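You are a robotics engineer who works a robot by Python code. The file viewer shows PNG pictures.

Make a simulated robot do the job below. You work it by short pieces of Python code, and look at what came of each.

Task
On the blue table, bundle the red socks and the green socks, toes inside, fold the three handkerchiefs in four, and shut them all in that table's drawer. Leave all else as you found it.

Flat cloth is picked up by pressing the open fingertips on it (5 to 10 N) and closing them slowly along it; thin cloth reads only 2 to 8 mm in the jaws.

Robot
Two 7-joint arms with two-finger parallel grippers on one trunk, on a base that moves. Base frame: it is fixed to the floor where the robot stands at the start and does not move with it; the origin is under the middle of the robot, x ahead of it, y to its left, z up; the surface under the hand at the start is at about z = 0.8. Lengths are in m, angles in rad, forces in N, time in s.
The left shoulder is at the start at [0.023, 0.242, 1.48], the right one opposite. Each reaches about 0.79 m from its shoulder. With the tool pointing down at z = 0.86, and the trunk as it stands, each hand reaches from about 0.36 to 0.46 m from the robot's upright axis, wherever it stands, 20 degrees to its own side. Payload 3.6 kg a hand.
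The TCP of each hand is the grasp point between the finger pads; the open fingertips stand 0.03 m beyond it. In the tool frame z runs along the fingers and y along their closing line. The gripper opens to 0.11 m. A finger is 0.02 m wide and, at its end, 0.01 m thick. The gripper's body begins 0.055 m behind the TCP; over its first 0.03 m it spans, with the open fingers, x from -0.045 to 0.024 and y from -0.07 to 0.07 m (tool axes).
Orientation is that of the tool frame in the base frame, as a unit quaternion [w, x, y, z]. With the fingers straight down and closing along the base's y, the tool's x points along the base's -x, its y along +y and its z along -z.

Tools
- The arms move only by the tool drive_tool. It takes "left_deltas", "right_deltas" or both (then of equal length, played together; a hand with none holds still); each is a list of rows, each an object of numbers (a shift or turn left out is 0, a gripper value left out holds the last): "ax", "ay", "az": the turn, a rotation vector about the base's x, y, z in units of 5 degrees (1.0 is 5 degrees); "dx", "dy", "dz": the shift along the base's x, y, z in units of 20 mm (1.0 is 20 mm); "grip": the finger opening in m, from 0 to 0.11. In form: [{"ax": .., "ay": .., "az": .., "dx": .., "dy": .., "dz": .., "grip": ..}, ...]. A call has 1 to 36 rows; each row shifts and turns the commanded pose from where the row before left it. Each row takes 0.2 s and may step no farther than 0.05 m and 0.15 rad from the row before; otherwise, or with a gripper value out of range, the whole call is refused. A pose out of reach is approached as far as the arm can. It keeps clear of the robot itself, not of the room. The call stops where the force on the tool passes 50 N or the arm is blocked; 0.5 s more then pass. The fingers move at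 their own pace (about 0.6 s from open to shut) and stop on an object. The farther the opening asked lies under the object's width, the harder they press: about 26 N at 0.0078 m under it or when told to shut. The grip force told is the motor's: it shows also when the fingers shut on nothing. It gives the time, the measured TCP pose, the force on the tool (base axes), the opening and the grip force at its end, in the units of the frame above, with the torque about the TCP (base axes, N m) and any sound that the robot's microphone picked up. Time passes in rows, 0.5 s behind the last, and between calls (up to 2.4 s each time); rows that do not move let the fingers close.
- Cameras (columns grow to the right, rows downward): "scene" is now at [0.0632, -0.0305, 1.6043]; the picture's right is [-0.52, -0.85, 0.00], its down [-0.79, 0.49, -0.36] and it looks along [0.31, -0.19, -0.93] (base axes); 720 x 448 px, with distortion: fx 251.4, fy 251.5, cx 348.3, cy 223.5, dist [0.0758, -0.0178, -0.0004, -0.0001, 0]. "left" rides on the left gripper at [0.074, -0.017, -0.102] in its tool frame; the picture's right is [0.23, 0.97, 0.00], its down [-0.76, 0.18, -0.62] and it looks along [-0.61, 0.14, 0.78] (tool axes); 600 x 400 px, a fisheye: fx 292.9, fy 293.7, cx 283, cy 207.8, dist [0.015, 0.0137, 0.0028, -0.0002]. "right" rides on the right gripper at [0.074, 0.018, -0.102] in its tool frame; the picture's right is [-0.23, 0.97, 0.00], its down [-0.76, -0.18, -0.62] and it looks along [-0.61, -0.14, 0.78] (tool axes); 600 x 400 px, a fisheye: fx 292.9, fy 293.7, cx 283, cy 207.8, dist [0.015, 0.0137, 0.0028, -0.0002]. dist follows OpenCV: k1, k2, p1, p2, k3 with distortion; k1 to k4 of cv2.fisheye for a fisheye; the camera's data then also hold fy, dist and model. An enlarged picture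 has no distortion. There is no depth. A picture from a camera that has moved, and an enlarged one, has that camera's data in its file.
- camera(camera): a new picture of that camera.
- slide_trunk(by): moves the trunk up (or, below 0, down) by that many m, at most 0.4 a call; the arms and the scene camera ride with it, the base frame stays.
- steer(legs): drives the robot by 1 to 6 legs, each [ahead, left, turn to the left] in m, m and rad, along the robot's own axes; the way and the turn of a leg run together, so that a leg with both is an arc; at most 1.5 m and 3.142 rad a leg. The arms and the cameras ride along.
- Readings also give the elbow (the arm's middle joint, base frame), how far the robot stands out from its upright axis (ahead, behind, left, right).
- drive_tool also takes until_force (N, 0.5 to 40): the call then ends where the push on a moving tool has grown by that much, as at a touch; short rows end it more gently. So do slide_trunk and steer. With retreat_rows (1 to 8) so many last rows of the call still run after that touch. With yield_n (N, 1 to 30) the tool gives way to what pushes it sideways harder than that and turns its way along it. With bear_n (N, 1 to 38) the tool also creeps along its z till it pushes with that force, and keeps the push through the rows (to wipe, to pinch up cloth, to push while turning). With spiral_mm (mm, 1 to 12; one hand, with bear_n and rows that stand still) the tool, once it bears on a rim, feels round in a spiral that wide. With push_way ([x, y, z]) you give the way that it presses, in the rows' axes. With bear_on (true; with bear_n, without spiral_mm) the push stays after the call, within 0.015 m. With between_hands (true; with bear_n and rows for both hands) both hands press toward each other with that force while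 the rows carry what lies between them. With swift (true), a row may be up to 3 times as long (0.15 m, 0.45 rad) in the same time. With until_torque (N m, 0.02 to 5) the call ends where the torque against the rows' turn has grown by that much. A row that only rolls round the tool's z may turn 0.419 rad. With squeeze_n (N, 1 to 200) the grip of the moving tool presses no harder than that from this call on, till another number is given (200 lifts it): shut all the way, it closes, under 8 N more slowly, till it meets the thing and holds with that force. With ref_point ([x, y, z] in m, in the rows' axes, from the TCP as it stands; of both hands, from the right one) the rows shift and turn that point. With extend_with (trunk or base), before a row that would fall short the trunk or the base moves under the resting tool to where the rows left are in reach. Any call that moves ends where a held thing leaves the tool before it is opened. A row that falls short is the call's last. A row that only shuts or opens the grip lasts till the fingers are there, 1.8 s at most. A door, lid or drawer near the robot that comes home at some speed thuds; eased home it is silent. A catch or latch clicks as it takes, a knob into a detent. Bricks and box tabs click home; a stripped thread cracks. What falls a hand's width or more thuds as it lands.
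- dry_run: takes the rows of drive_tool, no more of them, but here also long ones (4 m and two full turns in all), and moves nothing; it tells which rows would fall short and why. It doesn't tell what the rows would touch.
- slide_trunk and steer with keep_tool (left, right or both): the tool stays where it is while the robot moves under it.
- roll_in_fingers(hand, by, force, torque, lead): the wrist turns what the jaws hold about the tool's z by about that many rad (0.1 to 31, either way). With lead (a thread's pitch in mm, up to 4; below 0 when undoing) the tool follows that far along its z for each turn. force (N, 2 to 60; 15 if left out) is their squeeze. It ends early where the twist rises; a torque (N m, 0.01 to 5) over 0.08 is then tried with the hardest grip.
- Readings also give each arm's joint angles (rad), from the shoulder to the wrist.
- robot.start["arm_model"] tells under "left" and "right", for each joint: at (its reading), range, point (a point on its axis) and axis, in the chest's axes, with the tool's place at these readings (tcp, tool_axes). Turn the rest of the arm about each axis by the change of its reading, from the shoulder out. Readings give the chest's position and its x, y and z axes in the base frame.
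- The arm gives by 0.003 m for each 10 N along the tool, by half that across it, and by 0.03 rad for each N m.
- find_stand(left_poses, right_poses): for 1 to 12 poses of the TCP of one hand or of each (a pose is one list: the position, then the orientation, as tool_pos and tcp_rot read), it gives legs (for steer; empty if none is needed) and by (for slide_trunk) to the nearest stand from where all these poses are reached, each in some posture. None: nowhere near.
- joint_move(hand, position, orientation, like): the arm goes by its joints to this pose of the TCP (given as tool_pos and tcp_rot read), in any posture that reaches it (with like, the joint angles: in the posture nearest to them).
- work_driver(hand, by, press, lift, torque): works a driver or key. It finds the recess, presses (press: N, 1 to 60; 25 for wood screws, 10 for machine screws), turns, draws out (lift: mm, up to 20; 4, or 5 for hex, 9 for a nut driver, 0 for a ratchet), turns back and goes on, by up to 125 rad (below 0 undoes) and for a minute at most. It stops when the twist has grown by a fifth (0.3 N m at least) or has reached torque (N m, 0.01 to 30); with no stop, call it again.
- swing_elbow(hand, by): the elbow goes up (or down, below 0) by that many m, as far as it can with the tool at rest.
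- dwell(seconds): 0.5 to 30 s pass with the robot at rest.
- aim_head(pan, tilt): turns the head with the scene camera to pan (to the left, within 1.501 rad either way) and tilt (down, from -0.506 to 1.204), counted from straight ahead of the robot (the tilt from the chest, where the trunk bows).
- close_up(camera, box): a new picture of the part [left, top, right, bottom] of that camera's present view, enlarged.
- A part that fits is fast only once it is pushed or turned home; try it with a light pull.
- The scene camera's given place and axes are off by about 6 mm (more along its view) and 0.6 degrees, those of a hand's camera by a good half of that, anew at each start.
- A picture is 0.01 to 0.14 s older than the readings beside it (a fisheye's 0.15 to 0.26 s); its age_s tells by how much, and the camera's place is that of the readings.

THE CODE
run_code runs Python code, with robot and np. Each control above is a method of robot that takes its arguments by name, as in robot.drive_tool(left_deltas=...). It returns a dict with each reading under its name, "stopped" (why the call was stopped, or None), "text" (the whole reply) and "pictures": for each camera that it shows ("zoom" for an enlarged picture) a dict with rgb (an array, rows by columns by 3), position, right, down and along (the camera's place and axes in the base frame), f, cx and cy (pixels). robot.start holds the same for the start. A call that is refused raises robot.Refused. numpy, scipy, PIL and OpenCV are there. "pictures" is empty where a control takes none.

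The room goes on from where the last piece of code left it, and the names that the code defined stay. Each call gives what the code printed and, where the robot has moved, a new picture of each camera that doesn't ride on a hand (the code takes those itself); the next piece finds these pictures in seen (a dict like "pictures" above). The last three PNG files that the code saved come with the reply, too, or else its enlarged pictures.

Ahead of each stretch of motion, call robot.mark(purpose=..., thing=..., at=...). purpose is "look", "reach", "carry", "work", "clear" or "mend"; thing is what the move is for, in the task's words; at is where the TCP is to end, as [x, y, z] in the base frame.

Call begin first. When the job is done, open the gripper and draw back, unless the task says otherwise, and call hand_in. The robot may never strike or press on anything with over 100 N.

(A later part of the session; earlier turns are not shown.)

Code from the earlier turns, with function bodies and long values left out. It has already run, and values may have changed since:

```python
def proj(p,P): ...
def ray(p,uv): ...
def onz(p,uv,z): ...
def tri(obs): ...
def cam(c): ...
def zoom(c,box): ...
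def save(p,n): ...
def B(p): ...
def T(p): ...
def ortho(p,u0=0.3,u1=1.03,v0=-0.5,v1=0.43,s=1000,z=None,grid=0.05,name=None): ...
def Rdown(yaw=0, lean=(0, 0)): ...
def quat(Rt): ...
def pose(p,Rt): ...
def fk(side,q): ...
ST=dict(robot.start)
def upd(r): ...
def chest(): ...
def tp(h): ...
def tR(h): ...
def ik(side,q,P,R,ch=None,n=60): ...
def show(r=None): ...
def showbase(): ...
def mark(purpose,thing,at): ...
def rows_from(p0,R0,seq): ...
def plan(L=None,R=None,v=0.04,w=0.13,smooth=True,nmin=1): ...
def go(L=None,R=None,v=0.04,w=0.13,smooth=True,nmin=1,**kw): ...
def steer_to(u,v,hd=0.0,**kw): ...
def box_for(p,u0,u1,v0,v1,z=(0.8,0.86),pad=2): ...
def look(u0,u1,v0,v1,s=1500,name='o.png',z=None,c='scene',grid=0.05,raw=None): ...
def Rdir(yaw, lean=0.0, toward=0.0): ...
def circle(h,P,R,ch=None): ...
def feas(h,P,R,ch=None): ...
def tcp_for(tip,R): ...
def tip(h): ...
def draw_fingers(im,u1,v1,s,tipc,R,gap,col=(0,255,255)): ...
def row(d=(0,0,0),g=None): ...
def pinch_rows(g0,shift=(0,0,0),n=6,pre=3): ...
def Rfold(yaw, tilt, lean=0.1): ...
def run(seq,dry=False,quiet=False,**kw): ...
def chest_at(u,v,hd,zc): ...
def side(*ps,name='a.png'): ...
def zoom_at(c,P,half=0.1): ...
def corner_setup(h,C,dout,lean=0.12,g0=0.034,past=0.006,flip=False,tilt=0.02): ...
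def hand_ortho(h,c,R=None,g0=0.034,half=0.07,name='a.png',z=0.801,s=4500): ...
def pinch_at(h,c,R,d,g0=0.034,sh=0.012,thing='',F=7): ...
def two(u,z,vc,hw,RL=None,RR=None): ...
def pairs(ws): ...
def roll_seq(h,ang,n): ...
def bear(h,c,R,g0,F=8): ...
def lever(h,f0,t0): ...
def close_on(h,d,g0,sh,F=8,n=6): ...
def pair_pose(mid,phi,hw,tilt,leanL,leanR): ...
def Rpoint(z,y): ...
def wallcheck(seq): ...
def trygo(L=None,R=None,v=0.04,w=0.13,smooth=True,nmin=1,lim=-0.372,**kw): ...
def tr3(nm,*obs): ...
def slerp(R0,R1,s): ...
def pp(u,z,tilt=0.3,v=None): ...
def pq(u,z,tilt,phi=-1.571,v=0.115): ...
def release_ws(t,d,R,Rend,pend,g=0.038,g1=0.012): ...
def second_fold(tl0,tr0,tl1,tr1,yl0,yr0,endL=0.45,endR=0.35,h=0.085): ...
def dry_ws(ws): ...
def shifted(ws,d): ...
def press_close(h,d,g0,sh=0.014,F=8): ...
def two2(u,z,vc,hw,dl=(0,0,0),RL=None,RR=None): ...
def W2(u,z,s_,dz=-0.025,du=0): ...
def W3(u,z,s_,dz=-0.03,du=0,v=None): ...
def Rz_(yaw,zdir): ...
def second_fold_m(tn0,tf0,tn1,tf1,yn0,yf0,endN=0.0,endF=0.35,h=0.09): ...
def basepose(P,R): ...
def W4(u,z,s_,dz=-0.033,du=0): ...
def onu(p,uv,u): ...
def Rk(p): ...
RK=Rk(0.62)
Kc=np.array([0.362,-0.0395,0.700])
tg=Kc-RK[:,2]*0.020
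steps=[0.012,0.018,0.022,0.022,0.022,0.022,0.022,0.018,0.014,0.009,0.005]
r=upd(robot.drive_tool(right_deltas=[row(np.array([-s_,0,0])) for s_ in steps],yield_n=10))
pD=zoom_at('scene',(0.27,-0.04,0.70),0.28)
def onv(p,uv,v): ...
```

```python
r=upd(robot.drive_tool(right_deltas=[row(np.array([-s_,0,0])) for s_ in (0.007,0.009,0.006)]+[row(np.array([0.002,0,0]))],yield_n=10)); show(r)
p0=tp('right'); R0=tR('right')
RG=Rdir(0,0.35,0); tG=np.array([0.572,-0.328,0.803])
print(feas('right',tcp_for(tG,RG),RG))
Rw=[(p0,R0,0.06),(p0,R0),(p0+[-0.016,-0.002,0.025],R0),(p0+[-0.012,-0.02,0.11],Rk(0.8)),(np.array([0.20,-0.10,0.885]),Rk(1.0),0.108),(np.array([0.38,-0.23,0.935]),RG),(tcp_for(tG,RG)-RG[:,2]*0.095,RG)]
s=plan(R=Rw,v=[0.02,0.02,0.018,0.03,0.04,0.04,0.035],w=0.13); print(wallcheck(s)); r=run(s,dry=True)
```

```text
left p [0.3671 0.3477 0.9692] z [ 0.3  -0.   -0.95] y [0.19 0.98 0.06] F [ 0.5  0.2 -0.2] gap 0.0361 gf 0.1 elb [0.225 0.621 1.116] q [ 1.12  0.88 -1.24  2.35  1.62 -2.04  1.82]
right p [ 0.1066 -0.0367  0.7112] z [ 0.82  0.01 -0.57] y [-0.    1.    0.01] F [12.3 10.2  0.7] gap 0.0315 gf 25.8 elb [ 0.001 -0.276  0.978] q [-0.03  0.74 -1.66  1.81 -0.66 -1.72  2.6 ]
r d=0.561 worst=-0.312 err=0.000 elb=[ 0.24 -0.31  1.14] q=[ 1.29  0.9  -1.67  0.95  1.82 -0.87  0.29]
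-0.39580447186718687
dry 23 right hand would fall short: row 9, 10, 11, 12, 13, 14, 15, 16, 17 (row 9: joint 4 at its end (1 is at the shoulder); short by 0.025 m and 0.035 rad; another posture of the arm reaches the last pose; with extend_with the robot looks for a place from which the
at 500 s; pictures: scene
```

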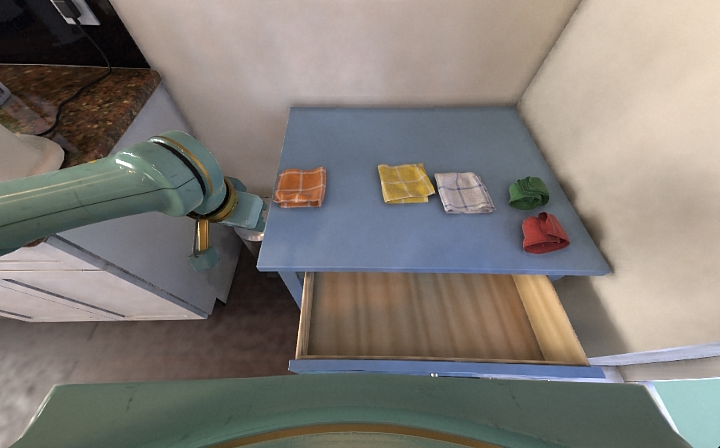

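```python
Rw=[(p0+[0.001,0.002,0],R0,0.06),(p0+[0.001,0.002,0],R0),(p0+[-0.015,0.002,0.025],R0),(p0+[-0.013,0.0,0.102],Rk(0.58)),(np.array([0.20,-0.04,0.825]),Rk(0.62),0.108),(np.array([0.31,-0.05,0.85]),Rk(0.9)),(np.array([0.42,-0.10,0.91]),RG)]
s=plan(R=Rw,v=[0.02,0.02,0.018,0.03,0.04,0.04,0.04],w=0.13); print(wallcheck(s)); r=run(s,dry=True)
if 'every row' in r['text'] and wallcheck(s)>-0.372:
    mark('clear','drawer knob',Rw[-1][0]); run(s)
    mark('reach','green socks',tcp_for(tG,RG)); steer_to(-0.0226,0.196,0.0)
    r=trygo(R=[(np.array([0.50,-0.20,0.93]),RG),(tcp_for(tG,RG)-RG[:,2]*0.095,RG)],v=0.04)
    side(cam('right'),hand_ortho('right',tG,RG,0.108,half=0.1,s=3000,z=0.825,name=None),name='a.png')
```

```text
-0.3424891089815604
dry 17 every row is in reach
END ERROR 0.007
left p [0.3657 0.3467 0.9697] z [ 0.3  -0.   -0.95] y [0.19 0.98 0.06] F [ 0.4  0.2 -0.1] gap 0.0361 gf 0.0 elb [0.225 0.621 1.116] q [ 1.12  0.88 -1.24  2.35  1.62 -2.04  1.82]
right p [ 0.414  -0.1028  0.9105] z [ 0.33 -0.01 -0.94] y [ 0.    1.   -0.01] F [-0.3 -0.3  0.3] gap 0.1076 gf 0.2 elb [ 0.178 -0.334  1.094] q [ 0.86  1.   -1.07  2.14  1.34 -1.73  1.57]
left p [0.3663 0.387  0.9699] z [ 0.3   0.   -0.95] y [0.19 0.98 0.06] F [ 1.  -0.1 -0.1] gap 0.0361 gf 0.1 elb [0.225 0.663 1.116] q [ 1.12  0.88 -1.24  2.35  1.62 -2.04  1.82]
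right p [ 0.4133 -0.0634  0.9102] z [ 0.33 -0.01 -0.94] y [ 0.    1.   -0.01] F [-0.2 -0.1  0.4] gap 0.1076 gf 0.0 elb [ 0.178 -0.294  1.094] q [ 0.86  1.   -1.07  2.14  1.33 -1.73  1.57]
base [-0.0252  0.1981] hd 0.008 out [0.46, 0.32, 0.54, 0.56] chest [0.0175 0.1953 1.2268] bow [ 0.9935  0.0036 -0.1143] [-0.34, 0.423] [0.002, 0.998]
dry 9 every row is in reach
left p [0.3663 0.3874 0.9698] z [ 0.3  -0.   -0.95] y [0.19 0.98 0.06] F [ 0.5  0.3 -0.1] gap 0.0361 gf 0.1 elb [0.225 0.663 1.116] q [ 1.12  0.88 -1.24  2.35  1.62 -2.04  1.82]
right p [ 0.5291 -0.3273  0.9206] z [ 0.34  0.   -0.94] y [-0.  1.  0.] F [-0.4  0.1  0.6] gap 0.1076 gf 0.0 elb [ 0.176 -0.309  1.126] q [ 0.94  1.07 -0.83  1.22  1.62 -1.37  0.42]
at 508 s; pictures: scene, a.png
```

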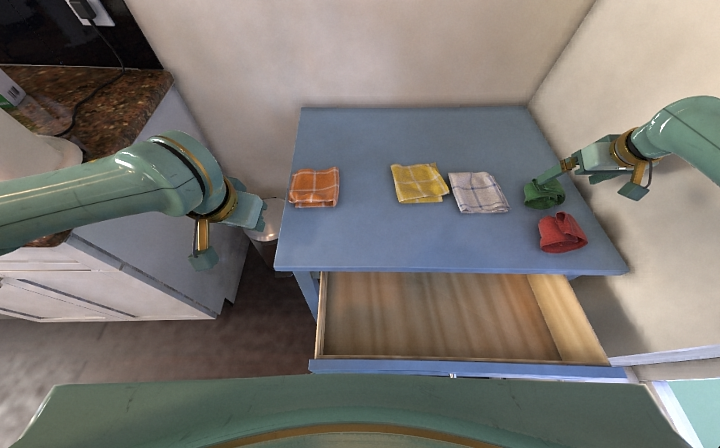

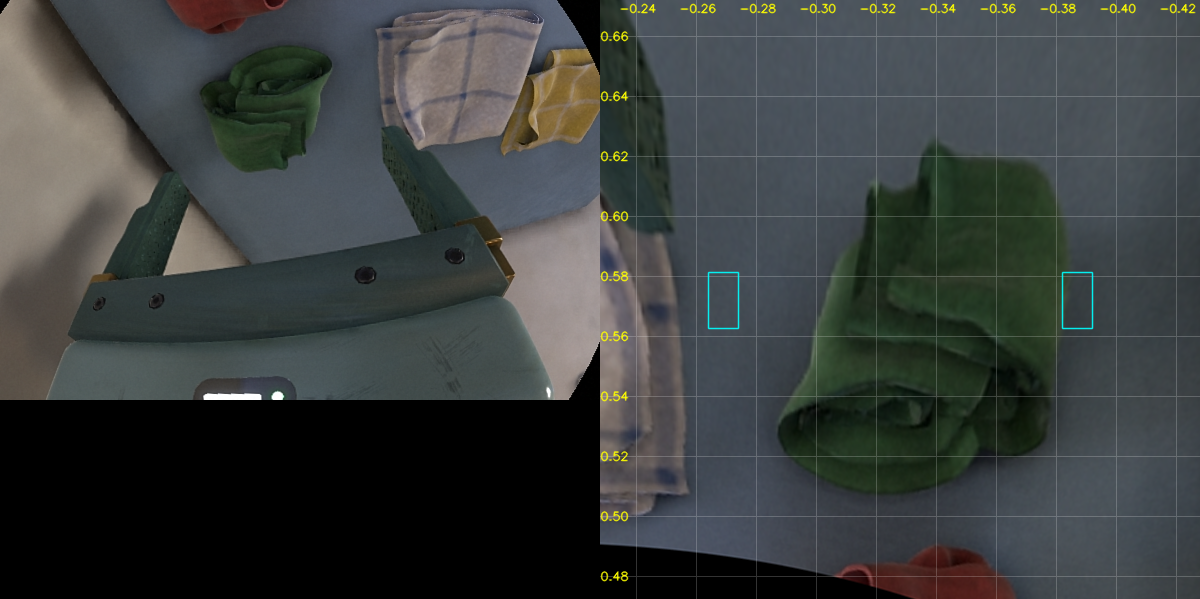

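```python
RG=Rdir(-0.1,0.35,0); tG=np.array([0.570,-0.338,0.8055])
mark('reach','green socks',tcp_for(tG,RG))
r=trygo(R=[(tcp_for(tG,RG)-RG[:,2]*0.06,RG),(tcp_for(tG,RG),RG)],v=[0.025,0.02],quiet=True)
mark('work','green socks',tcp_for(tG,RG))
r=upd(robot.drive_tool(right_deltas=[row(g=g) for g in (0.09,0.075,0.062,0.052,0.045)])); show(r)
side(cam('right'),zoom_at('scene',(0.56,-0.335,0.83),0.07),name='a.png')
```

```text
dry 5 every row is in reach
left p [0.3659 0.3871 0.9699] z [ 0.3  -0.   -0.95] y [0.19 0.98 0.06] F [ 0.7  0.2 -0.2] gap 0.0361 gf 0.0 elb [0.225 0.663 1.116] q [ 1.12  0.88 -1.24  2.35  1.62 -2.04  1.82]
right p [ 0.56   -0.3386  0.8335] z [ 0.34  0.   -0.94] y [0.09 1.   0.03] F [-0.7  0.   1.4] gap 0.0437 gf 0.9 elb [ 0.229 -0.254  1.089] q [ 0.98  0.8  -0.82  0.71  1.52 -1.18  0.18]
at 512 s; pictures: scene, a.png
```

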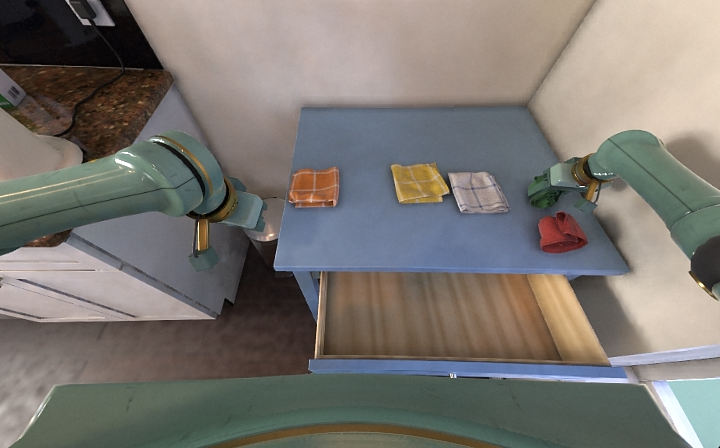

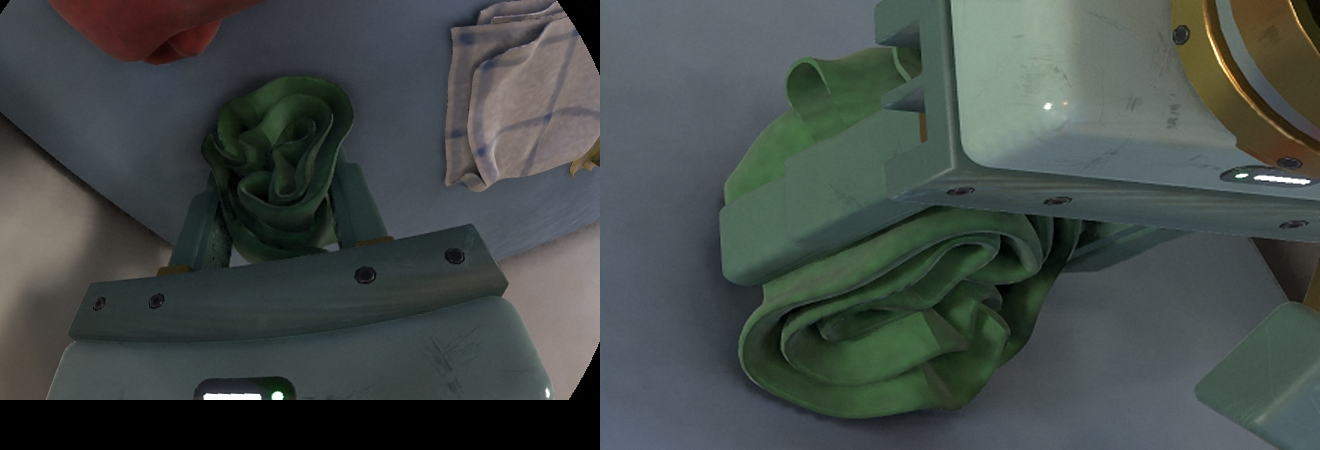

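```python
r=upd(robot.drive_tool(right_deltas=[row(g=0.039),row(g=0.034)])); show(r)
RP=Rdir(0,0.35,0); tP=np.array([0.338,-0.245,0.654])
Rw=[(tcp_for(tG+[-0.005,0.01,0.04],RG),RG),(tcp_for([0.53,-0.26,0.885],RG),RG),(tcp_for([0.43,-0.215,0.875],RG),Rdir(-0.05,0.25,0)),(tcp_for([0.31,-0.225,0.84],RP),Rdir(0,0.2,0)),(tcp_for([0.285,-0.24,0.78],RP),Rdir(0,0.2,0)),(tcp_for([0.305,-0.245,0.70],RP),Rdir(0,0.3,0)),(tcp_for([0.335,-0.245,0.668],RP),RP)]
s=plan(R=Rw,v=[0.02,0.03,0.035,0.035,0.03,0.025,0.02]); print(wallcheck(s)); r=run(s,dry=True)
def handpts(P,R,g=0.108):
    pts={'body':[P+R@np.array([x,y,z]) for x in (-0.045,0.024) for y in (-0.07,0.07) for z in (-0.055,-0.085)],
         'house':[P+R@np.array([x,y,z]) for x in (-0.048,0.04) for y in (-0.05,0.05) for z in (-0.11,-0.14,-0.17,-0.2)],
         'cam':[P+R@np.array([x,y,z]) for x in (0.055,0.097) for y in (-0.04,0.04) for z in (-0.092,-0.135)]}
    return pts
def boxd(p,lo,hi):
    d=np.maximum(np.maximum(np.array(lo)-p,p-np.array(hi)),0); return np.linalg.norm(d)
OBS={'top':((0.347,-0.45,0.772),(1,0.375,0.80)),'front':((0.141,-0.345,0.63),(0.171,0.278,0.767)),'rw':((0.15,-0.34,0.63),(0.7,-0.325,0.757)),'lw':((0.15,0.252,0.63),(0.7,0.268,0.757)),'floor':((0.15,-0.33,0.6),(0.7,0.26,0.647))}
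def clear(seq):
    out={}
    for P,R,_ in seq:
        for k,pts in handpts(P,R).items():
            pts=np.array(pts); pts=np.vstack([pts]+[(pts+np.roll(pts,j,0))/2 for j in (1,2,4)])
            for o,(lo,hi) in OBS.items():
                d=min(boxd(p,lo,hi) for p in pts); out[k,o]=min(out.get((k,o),9),d)
    return {k:round(v,3) for k,v in out.items() if v<0.03}
print(clear(s['right']))
side(cam('right'),name='a.png')
```

```text
left p [0.3659 0.3872 0.9699] z [ 0.3  -0.   -0.95] y [0.19 0.98 0.06] F [ 0.8  0.  -0.2] gap 0.0361 gf 0.2 elb [0.225 0.663 1.116] q [ 1.12  0.88 -1.24  2.35  1.62 -2.04  1.82]
right p [ 0.5598 -0.3385  0.8333] z [ 0.34  0.   -0.94] y [0.09 1.   0.04] F [-0.8  0.2  1.8] gap 0.0336 gf 0.9 elb [ 0.228 -0.254  1.089] q [ 0.98  0.8  -0.82  0.71  1.52 -1.18  0.18]
-0.3576781495614041
dry 24 every row is in reach
{('body', 'top'): np.float64(0.004), ('body', 'rw'): np.float64(0.01), ('house', 'top'): np.float64(0.022), ('cam', 'front'): np.float64(0.015)}
at 513 s; pictures: scene, a.png
```

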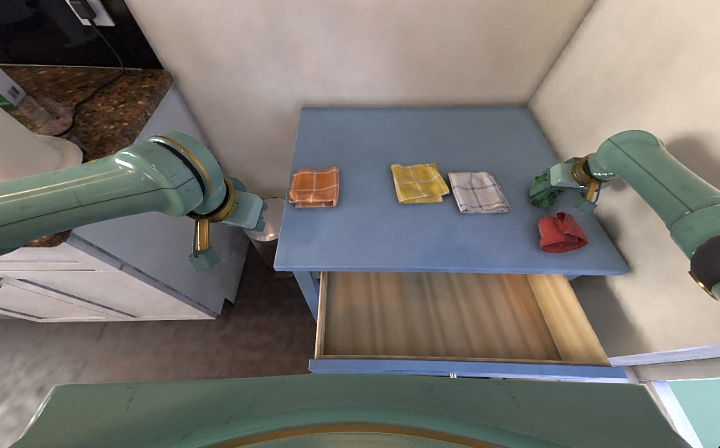

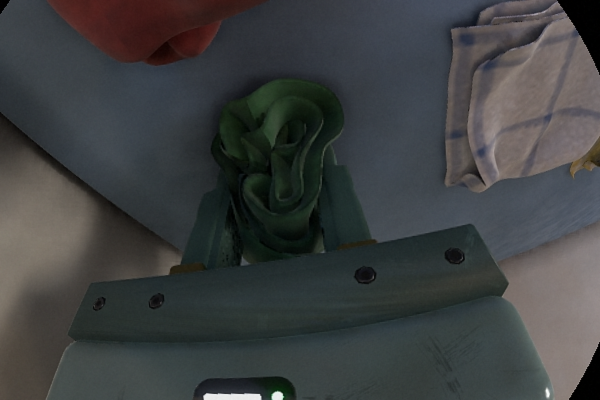

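```python
mark('carry','green socks',tcp_for([0.328,-0.24,0.655],RP))
r=trygo(R=[(tcp_for(tG+[-0.005,0.008,0.04],RG),RG)],v=0.014)
side(cam('right'),zoom_at('scene',(0.555,-0.33,0.85),0.08),name='a.png')
```

```text
dry 3 every row is in reach
left p [0.366  0.3872 0.9699] z [ 0.3   0.   -0.95] y [0.19 0.98 0.06] F [ 0.7 -0.  -0.2] gap 0.0361 gf 0.0 elb [0.225 0.663 1.116] q [ 1.12  0.88 -1.24  2.35  1.62 -2.04  1.82]
right p [ 0.5543 -0.3306  0.8742] z [ 0.34 -0.   -0.94] y [0.09 1.   0.03] F [-0.3 -0.5  0.3] gap 0.0331 gf 0.2 elb [ 0.209 -0.278  1.102] q [ 0.96  0.91 -0.82  0.95  1.54 -1.29  0.36]
at 514 s; pictures: scene, a.png
```

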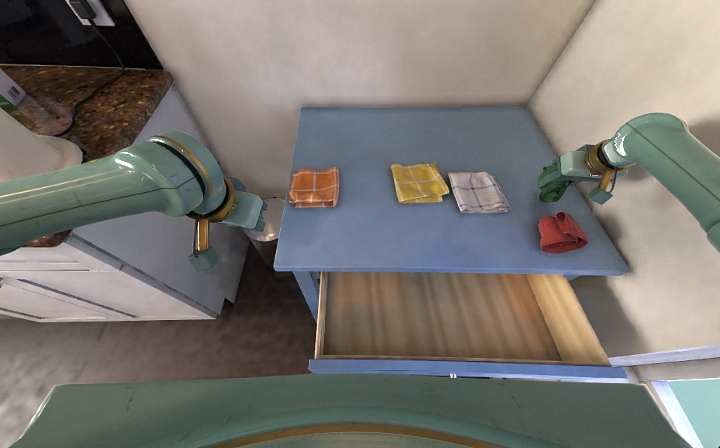

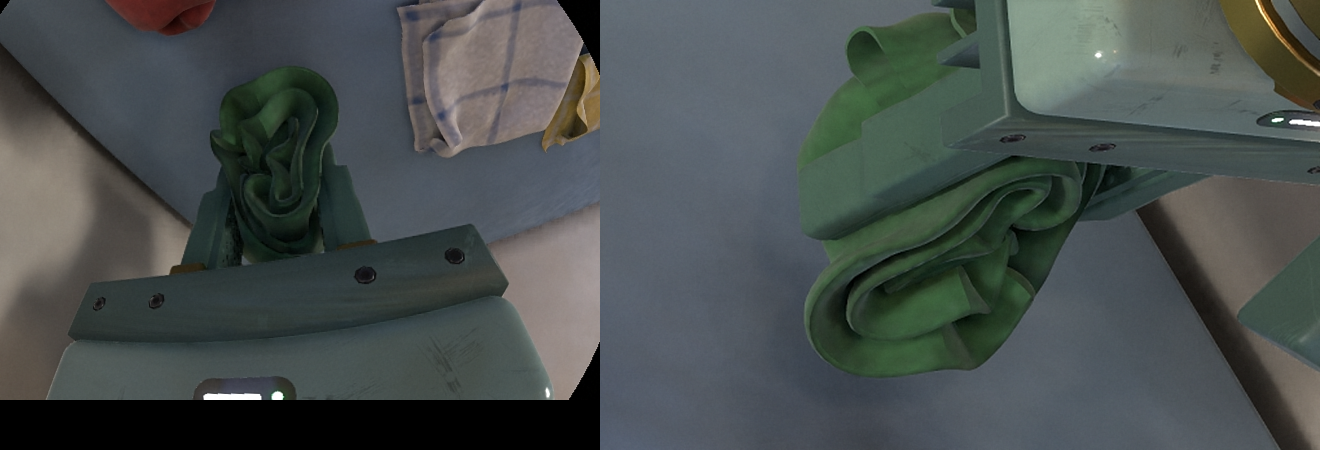

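```python
RP=Rdir(0,0.42,0); RM=Rdir(0,0.2,0)
Rw=[(tcp_for([0.555,-0.31,0.865],RG),RG,0.027),(tcp_for([0.52,-0.25,0.885],RG),RG),(tcp_for([0.43,-0.205,0.875],RG),Rdir(-0.05,0.25,0)),(tcp_for([0.305,-0.22,0.84],RM),RM),(tcp_for([0.275,-0.235,0.78],RM),RM),(tcp_for([0.295,-0.24,0.70],RP),Rdir(0,0.3,0)),(tcp_for([0.326,-0.24,0.672],RP),RP)]
s=plan(R=Rw,v=[0.015,0.025,0.035,0.035,0.03,0.025,0.018]); print(wallcheck(s),clear(s['right'])); r=run(s,dry=True)
if 'every row' in r['text'] and wallcheck(s)>-0.372:
    run(s)
    side(cam('right'),zoom_at('scene',(0.30,-0.24,0.68),0.11),name='a.png')
```

```text
-0.35776795430130887 {('body', 'top'): np.float64(0.015), ('body', 'rw'): np.float64(0.015), ('cam', 'front'): np.float64(0.005)}
dry 22 every row is in reach
left p [0.3659 0.3871 0.97  ] z [ 0.3  -0.   -0.95] y [0.19 0.98 0.06] F [ 0.4 -0.2  0.1] gap 0.0361 gf 0.1 elb [0.225 0.663 1.116] q [ 1.12  0.88 -1.24  2.35  1.62 -2.04  1.82]
right p [ 0.3139 -0.2388  0.6994] z [ 0.41  0.   -0.91] y [-0.  1. -0.] F [-0.2 -0.3  0.6] gap 0.026 gf 2.0 elb [ 0.076 -0.329  1.097] q [ 0.31  1.22 -1.17  1.66  0.49 -0.54  1.25]
at 519 s; pictures: scene, a.png
```

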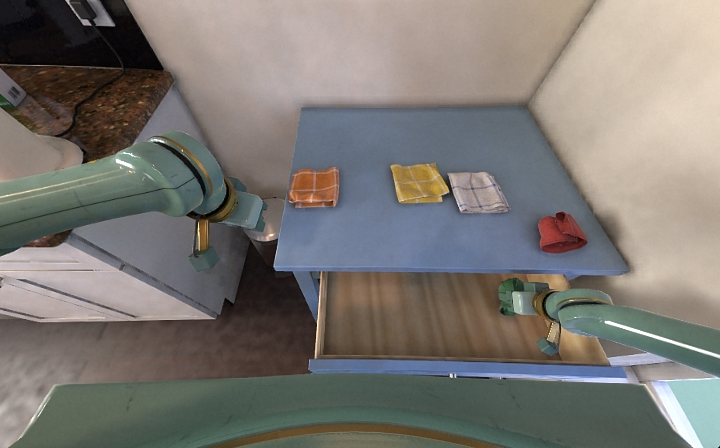

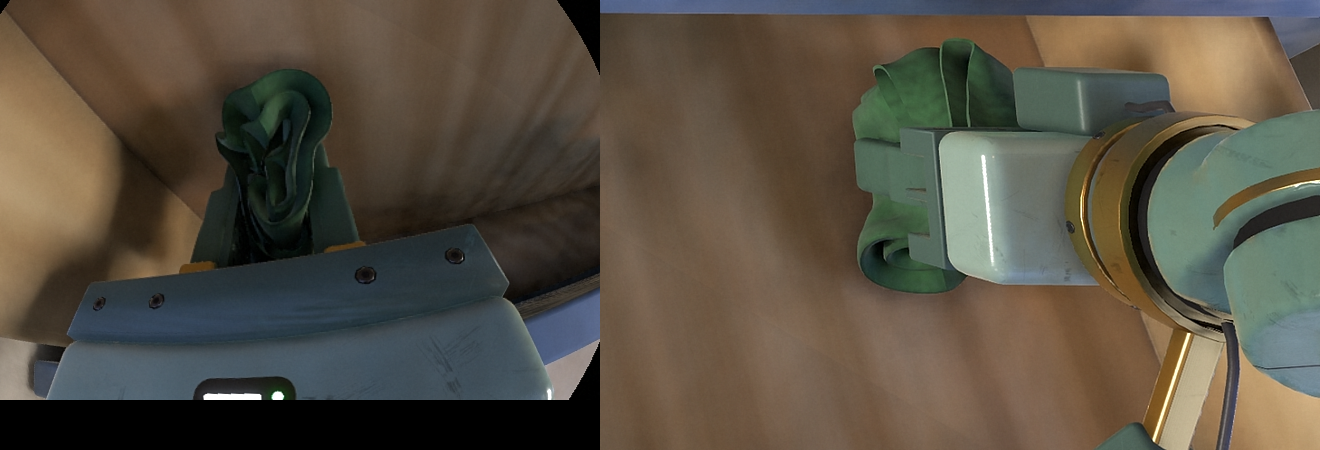

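```python
pF=cam('right'); zF=zoom_at('scene',(0.30,-0.24,0.68),0.11)
for v in (-0.31,-0.32,-0.33): print(v,onv(pF,(110,130),v),onv(zF,(440,60),v))
r=trygo(R=[(tcp_for([0.328,-0.247,0.661],RP),RP)],v=0.008,quiet=True)
mark('clear','green socks',tp('right'))
r=upd(robot.drive_tool(right_deltas=[row(np.array([0,0.001,0]),0.036),row(np.array([0,0.002,0]),0.046),row(np.array([0,0.003,0]),0.058),row(np.array([0,0.003,0]),0.07)])); show(r)
side(cam('right'),zoom_at('scene',(0.30,-0.24,0.68),0.11),name='a.png')
```

```text
-0.31 [ 0.2752 -0.31    0.6676] [ 0.376  -0.31    0.6577]
-0.32 [ 0.2831 -0.32    0.657 ] [ 0.3813 -0.32    0.6437]
-0.33 [ 0.2911 -0.33    0.6464] [ 0.3865 -0.33    0.6298]
dry 2 every row is in reach
left p [0.3659 0.3871 0.9699] z [ 0.3  -0.   -0.95] y [0.19 0.98 0.06] F [ 0.5 -0.2  0.1] gap 0.0361 gf 0.1 elb [0.225 0.663 1.116] q [ 1.12  0.88 -1.24  2.35  1.62 -2.04  1.82]
right p [ 0.3157 -0.2389  0.6891] z [ 0.41 -0.   -0.91] y [0.01 1.   0.  ] F [-0.4 -0.4  0.6] gap 0.0702 gf 0.2 elb [ 0.077 -0.325  1.088] q [ 0.31  1.18 -1.16  1.62  0.48 -0.53  1.25]
at 522 s; pictures: scene, a.png
```

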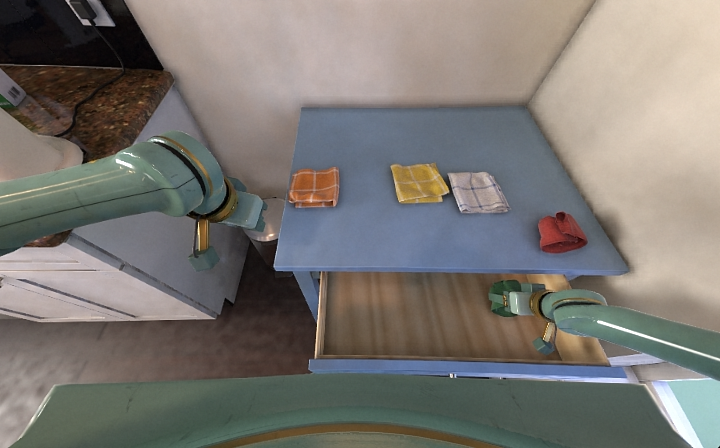

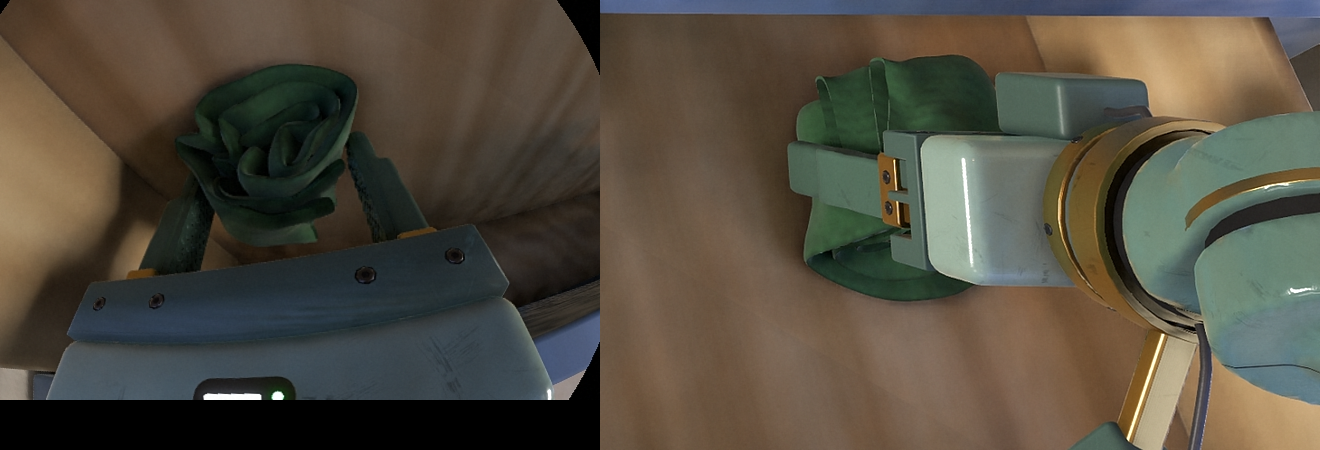

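```python
OBS['floor']=((0.15,-0.33,0.6),(0.7,0.26,0.655)); OBS['rw']=((0.15,-0.34,0.63),(0.7,-0.32,0.757))
p0=tp('right'); RR0=Rdir(-0.05,0.08,0); tRd=np.array([0.44,-0.322,0.805])
Rw=[(p0,RP,0.09),(p0-RP[:,2]*0.02+[0,0,0.01],RP),(tcp_for([0.295,-0.236,0.735],RM),Rdir(0,0.3,0)),(tcp_for([0.29,-0.23,0.82],RM),RM,0.108),(tcp_for([0.35,-0.26,0.88],RR0),RR0),(tcp_for(tRd,RR0)-RR0[:,2]*0.085,RR0)]
s=plan(R=Rw,v=[0.02,0.015,0.03,0.035,0.035,0.03]); print(wallcheck(s),clear(s['right'])); r=run(s,dry=True)
if 'every row' in r['text'] and wallcheck(s)>-0.372:
    mark('reach','red socks',tcp_for(tRd,RR0)); run(s)
    side(cam('right'),hand_ortho('right',tRd,RR0,0.108,half=0.1,s=3000,z=0.825,name=None),name='a.png'); save(zoom_at('scene',(0.30,-0.24,0.68),0.11),'b.png')
```

```text
-0.35781381289170694 {('body', 'top'): np.float64(0.017), ('body', 'rw'): np.float64(0.011), ('cam', 'front'): np.float64(0.006)}
dry 15 every row is in reach
left p [0.3659 0.3871 0.97  ] z [ 0.3  -0.   -0.95] y [0.19 0.98 0.06] F [0.9 0.1 0. ] gap 0.0361 gf 0.1 elb [0.225 0.663 1.116] q [ 1.12  0.88 -1.24  2.35  1.62 -2.04  1.82]
right p [ 0.4307 -0.3215  0.9193] z [ 0.08  0.   -1.  ] y [0.05 1.   0.01] F [-0.6  0.4  0.4] gap 0.1081 gf 0.1 elb [ 0.129 -0.336  1.15 ] q [ 0.83  1.26 -0.84  1.48  1.83 -1.64  0.69]
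at 525 s; pictures: scene, a.png, b.png
```

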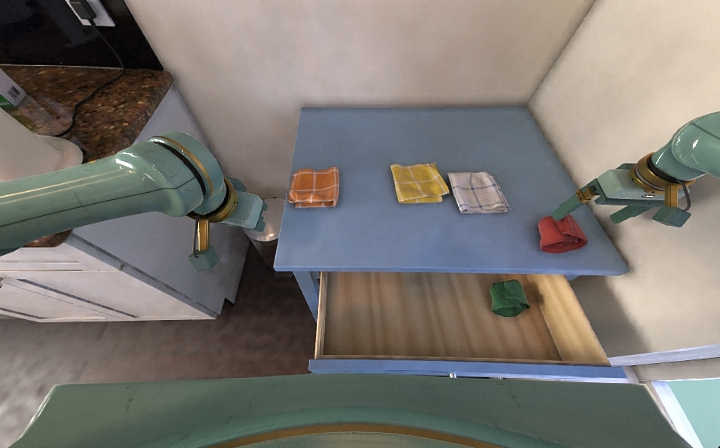

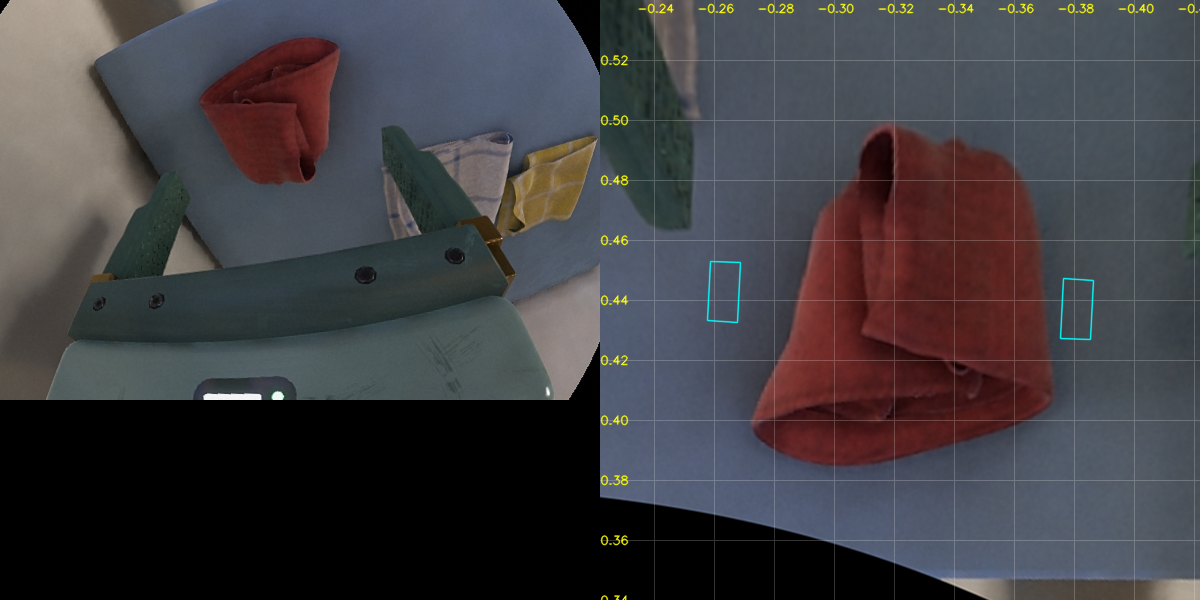

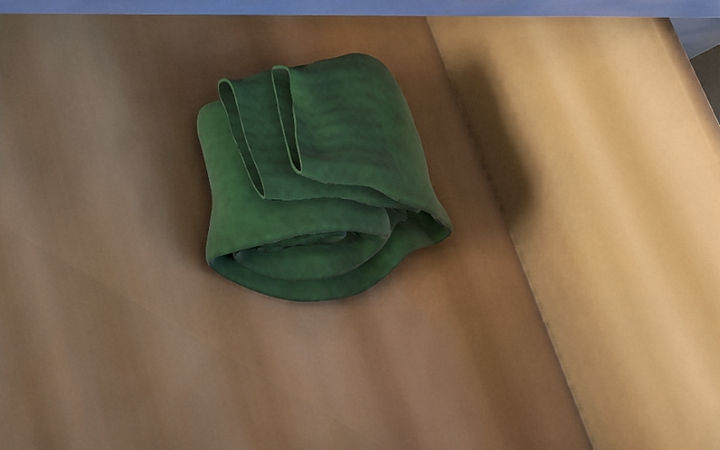

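```python
tRd=np.array([0.438,-0.329,0.804]); RR0=Rdir(-0.1,0.08,0)
r=trygo(R=[(tcp_for(tRd,RR0)-RR0[:,2]*0.06,RR0),(tcp_for(tRd,RR0),RR0)],v=[0.025,0.02],quiet=True)
mark('work','red socks',tcp_for(tRd,RR0))
r=upd(robot.drive_tool(right_deltas=[row(g=g) for g in (0.09,0.072,0.056,0.043,0.034,0.027)])); show(r)
mark('carry','red socks',tcp_for([0.224,-0.243,0.662],RR0))
r=trygo(R=[(tcp_for(tRd+[-0.008,0.008,0.04],RR0),RR0)],v=0.015)
side(cam('right'),zoom_at('scene',(0.43,-0.32,0.86),0.08),name='a.png')
```

```text
dry 5 every row is in reach
left p [0.366  0.3872 0.9699] z [ 0.3  -0.   -0.95] y [0.19 0.98 0.06] F [ 0.8 -0.1 -0.3] gap 0.0361 gf 0.0 elb [0.225 0.663 1.116] q [ 1.12  0.88 -1.24  2.35  1.62 -2.04  1.82]
right p [ 0.4359 -0.3296  0.834 ] z [ 0.08 -0.   -1.  ] y [0.09 1.   0.01] F [-0.  -0.1  1.3] gap 0.0267 gf 2.8 elb [ 0.143 -0.317  1.111] q [ 0.73  1.13 -0.86  1.28  1.67 -1.43  0.56]
dry 3 every row is in reach
left p [0.3658 0.3871 0.97  ] z [ 0.3  -0.   -0.95] y [0.19 0.98 0.06] F [ 0.7 -0.1 -0.3] gap 0.0361 gf 0.2 elb [0.225 0.663 1.116] q [ 1.12  0.88 -1.24  2.35  1.62 -2.04  1.82]
right p [ 0.4274 -0.3201  0.8736] z [ 0.08 -0.   -1.  ] y [0.1  0.99 0.  ] F [-0.9 -0.3  0.2] gap 0.0265 gf 3.4 elb [ 0.131 -0.33   1.132] q [ 0.75  1.21 -0.85  1.43  1.74 -1.52  0.69]
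at 531 s; pictures: scene, a.png
```

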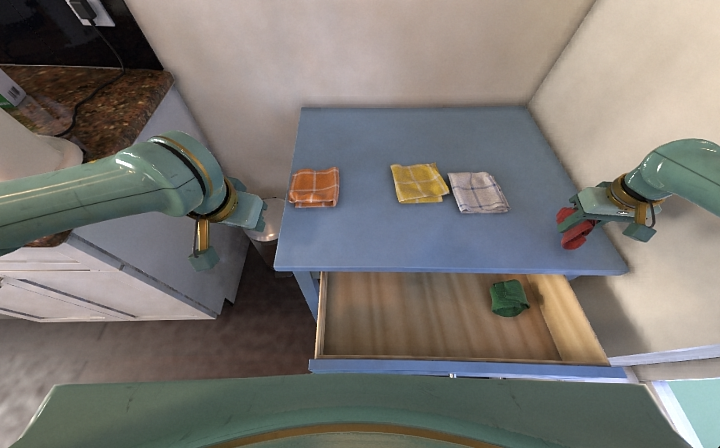

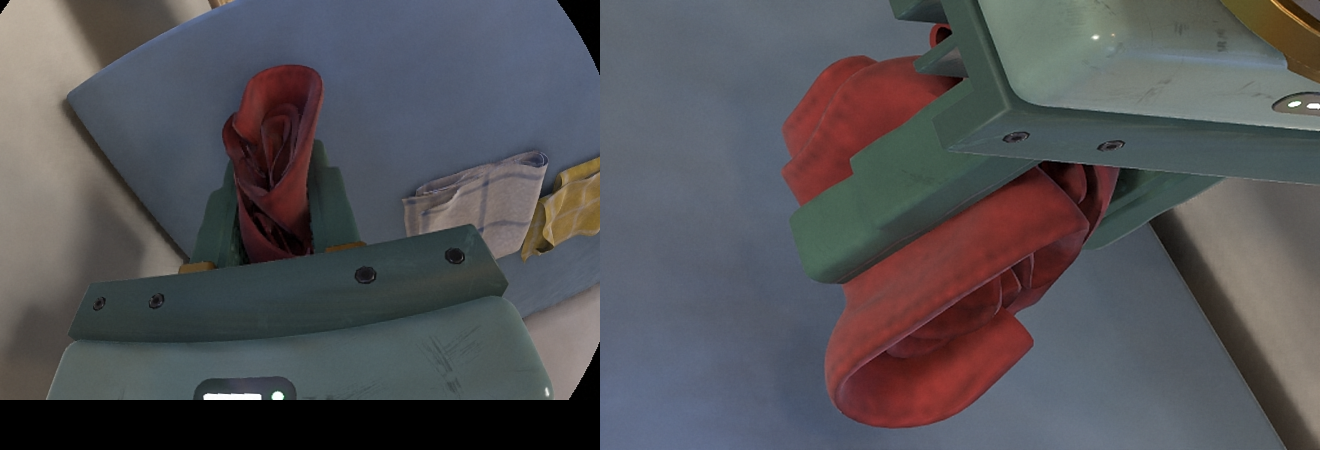

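```python
RQ=Rdir(-0.03,0.03,0)
Rw=[(tcp_for([0.33,-0.275,0.852],RQ),RQ),(tcp_for([0.27,-0.245,0.82],RQ),RQ),(tcp_for([0.24,-0.243,0.75],RQ),RQ),(tcp_for([0.231,-0.244,0.69],RQ),RQ),(tcp_for([0.229,-0.244,0.663],RQ),RQ)]
s=plan(R=Rw,v=[0.035,0.035,0.03,0.025,0.012]); print(wallcheck(s),clear(s['right'])); r=run(s,dry=True)
if 'every row' in r['text'] and wallcheck(s)>-0.372:
    run(s)
    mark('clear','red socks',tp('right'))
    r=upd(robot.drive_tool(right_deltas=[row(np.array([0,0.001,0]),0.036),row(np.array([0,0.002,0]),0.046),row(np.array([0,0.003,0]),0.058),row(np.array([0,0.002,0]),0.07)])); show(r)
    side(cam('right'),zoom_at('scene',(0.26,-0.24,0.68),0.11),name='a.png')
```

```text
-0.3576587173479954 {('body', 'front'): np.float64(0.029), ('body', 'rw'): np.float64(0.005), ('cam', 'front'): np.float64(0.016)}
dry 16 every row is in reach
left p [0.3659 0.3871 0.97  ] z [ 0.3  -0.   -0.95] y [0.19 0.98 0.06] F [ 0.5 -0.1  0. ] gap 0.0361 gf 0.0 elb [0.225 0.663 1.116] q [ 1.12  0.88 -1.24  2.35  1.62 -2.04  1.82]
right p [ 0.2279 -0.245   0.6928] z [ 0.03  0.   -1.  ] y [0.03 1.   0.  ] F [-0.4  0.2  0.4] gap 0.0265 gf 2.0 elb [ 0.072 -0.337  1.113] q [ 0.31  1.28 -1.21  1.72  1.1  -0.79  0.93]
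left p [0.3662 0.3873 0.9698] z [ 0.3  -0.   -0.95] y [0.19 0.98 0.06] F [ 0.5 -0.1 -0.1] gap 0.0361 gf 0.0 elb [0.225 0.663 1.116] q [ 1.12  0.88 -1.24  2.35  1.62 -2.04  1.82]
right p [ 0.2283 -0.2369  0.6931] z [ 0.03  0.   -1.  ] y [0.04 1.   0.01] F [-0.4 -0.2  0.2] gap 0.0697 gf 0.1 elb [ 0.072 -0.335  1.11 ] q [ 0.31  1.27 -1.2   1.74  1.08 -0.82  0.97]
at 537 s; pictures: scene, a.png
```

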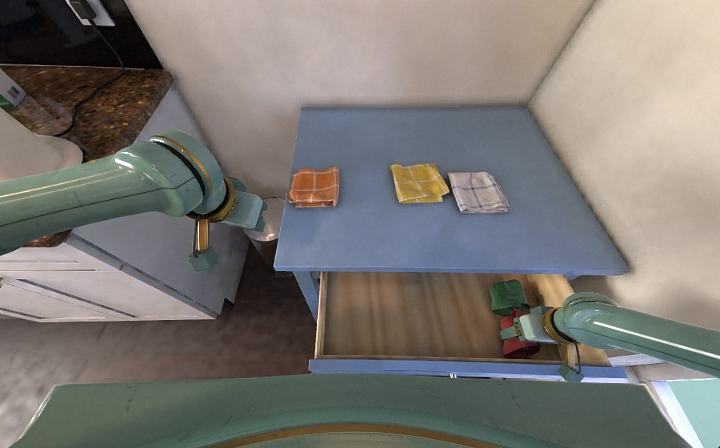

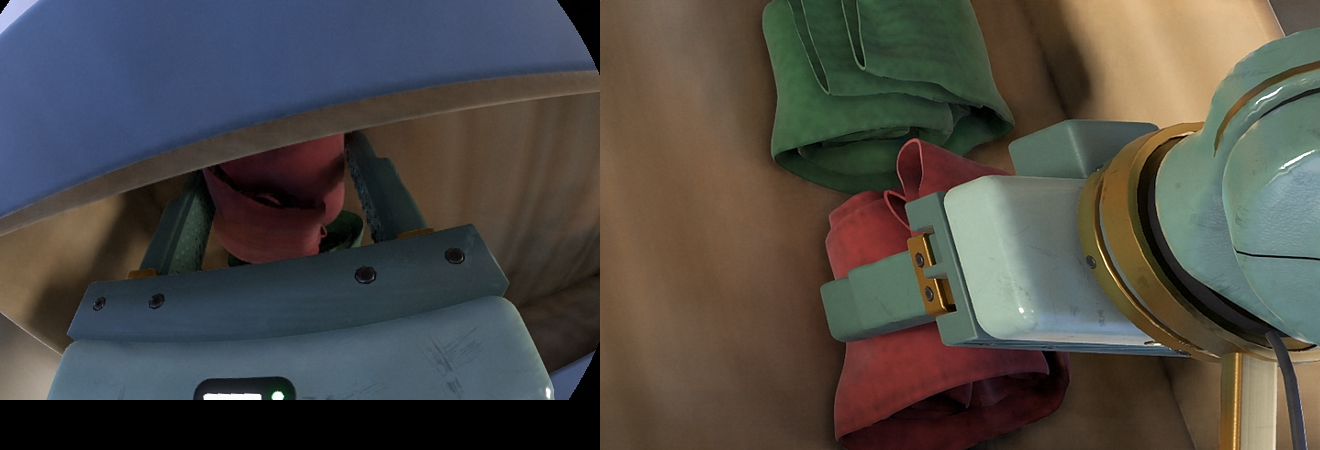

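```python
p0=tp('right')
cP,RPk,dP=corner_setup('right',(0.612,0.058),(-0.08,1.0),lean=0.0,g0=0.044,past=0.005,tilt=0.04,flip=True)
print(np.arctan2(-RPk[0,1],RPk[1,1]),cP,feas('right',tcp_for(cP,RPk),RPk,chest_at(-0.025,0.198,0,1.157)))
Rw=[(p0,RQ,0.088),(p0+[0,0.001,0.02],RQ),(tcp_for([0.245,-0.228,0.75],RQ),RQ),(tcp_for([0.30,-0.19,0.835],RQ),RQ,0.044),(tcp_for([0.43,-0.07,0.905],RPk),RPk),(tcp_for([0.55,0.03,0.95],RPk),RPk)]
s=plan(R=Rw,v=[0.02,0.015,0.03,0.035,0.04,0.04]); print(wallcheck(s),clear(s['right'])); r=run(s,dry=True)
if 'every row' in r['text'] and wallcheck(s)>-0.372:
    mark('reach','yellow handkerchief',tcp_for(cP,RPk)); run(s,quiet=True)
    r=upd(robot.slide_trunk(by=-0.07)); show(r); showbase()
    r=trygo(R=[(tcp_for(cP+[0,0,0.04],RPk),RPk)],v=0.025)
    side(cam('right'),hand_ortho('right',cP+[0,-0.03,0],None,half=0.1,s=3000,z=0.806,name=None),name='a.png'); save(zoom_at('scene',(0.26,-0.24,0.68),0.12),'b.png')
```

```text
0.07982998571223733 [0.6134 0.0411 0.801 ] r d=0.586 worst=-0.066 err=0.000 elb=[ 0.35 -0.06  1.05] q=[ 1.35  0.13 -1.11  0.67  1.58 -1.86  0.98]
-0.35319957009822256 {('body', 'front'): np.float64(0.029), ('body', 'rw'): np.float64(0.012), ('cam', 'front'): np.float64(0.018)}
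dry 20 every row is in reach
left p [0.3655 0.3874 0.9012] z [ 0.3   0.   -0.95] y [0.19 0.98 0.06] F [ 0.8  0.2 -0.4] gap 0.0361 gf 0.0 elb [0.252 0.671 1.075] q [ 1.34  0.93 -1.43  2.43  1.6  -1.95  1.89]
right p [0.5497 0.0312 0.9108] z [ 0.01 -0.04 -1.  ] y [-0.08  1.   -0.04] F [-0.5  0.1  0.1] gap 0.0442 gf 0.1 elb [ 0.343 -0.166  1.1  ] q [ 1.54  0.49 -1.42  1.39  2.   -1.98  1.45]
base [-0.0253  0.1981] hd 0.008 out [0.62, 0.32, 0.54, 0.43] chest [0.0391 0.1961 1.157 ] bow [ 0.9845  0.0036 -0.1753] [-0.27, 0.493] [0.002, 0.998]
dry 4 every row is in reach
left p [0.3663 0.3875 0.9   ] z [ 0.3   0.   -0.95] y [0.19 0.98 0.06] F [ 0.4 -0.  -0.1] gap 0.0361 gf 0.0 elb [0.252 0.671 1.074] q [ 1.34  0.93 -1.43  2.43  1.6  -1.95  1.89]
right p [0.6136 0.043  0.8691] z [-0.01 -0.04 -1.  ] y [-0.08  1.   -0.04] F [-0.3 -0.   0.2] gap 0.0442 gf 0.0 elb [ 0.362 -0.09   1.082] q [ 1.5   0.23 -1.36  0.85  1.86 -1.88  1.12]
at 544 s; pictures: scene, a.png, b.png
```

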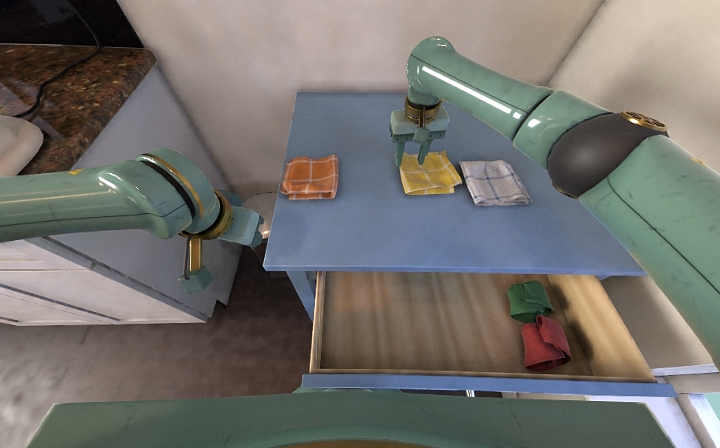

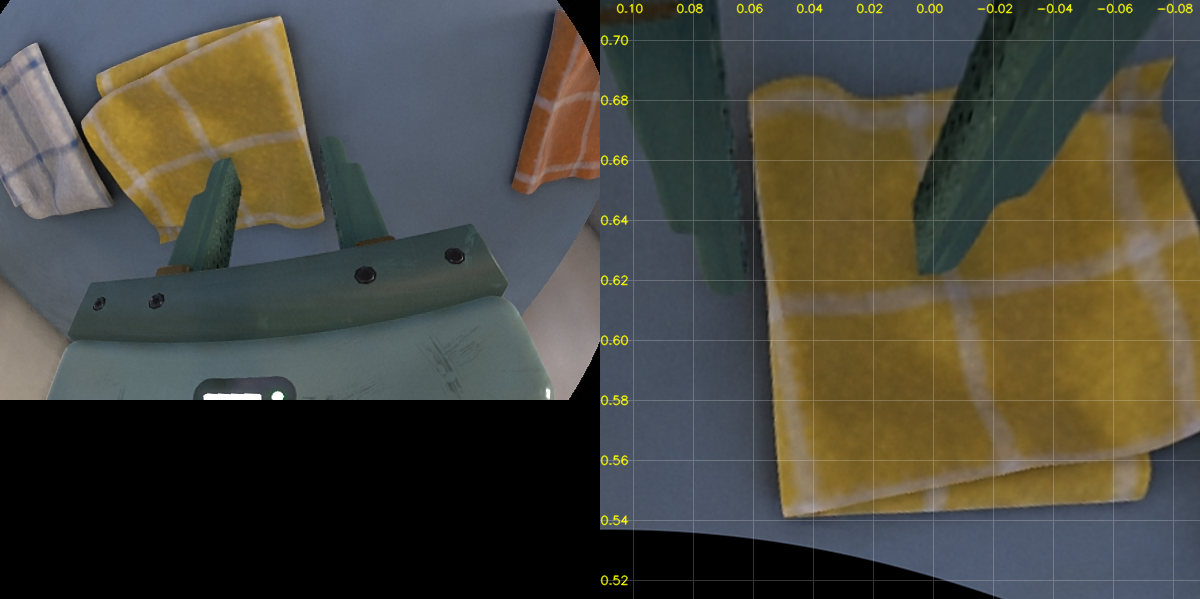

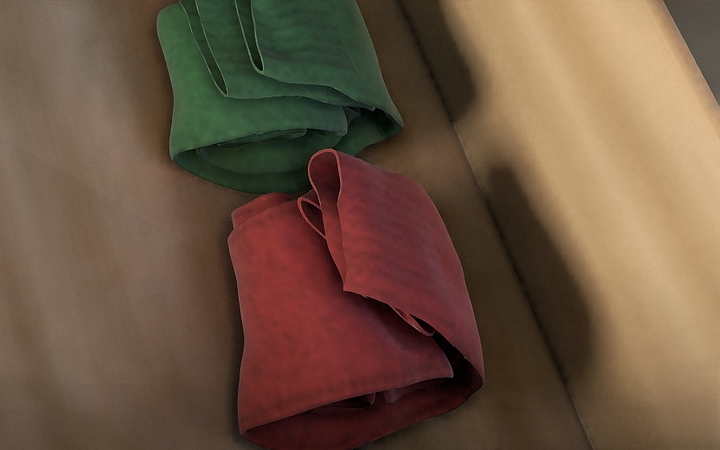

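```python
cP,RPk,dP=corner_setup('right',(0.612,0.0555),(-0.08,1.0),lean=0.0,g0=0.037,past=0.005,tilt=0.08,flip=True)
mark('work','yellow handkerchief',tcp_for(cP,RPk))
r=trygo(R=[(tcp_for(cP+[0,0,0.022],RPk),RPk,0.037),(tcp_for(cP+[0,0,0.008],RPk),RPk)],v=0.012,quiet=True)
press_close('right',dP,0.037,sh=0.015,F=7)
side(cam('right'),zoom_at('scene',(0.61,0.0,0.81),0.09),name='a.png'); save(zoom('right',[190,70,380,260]),'b.png')
```

```text
dry 4 every row is in reach
tip [0.6137 0.041  0.8016] f [-1.  -1.2 -8. ] t [-0.189  0.035 -0.022] lever y 0.028 x 0.008 ytilt -0.076
right gap 0.0092 gf 24.1 tip [0.6143 0.0265 0.8014] None
at 548 s; pictures: scene, a.png, b.png
```

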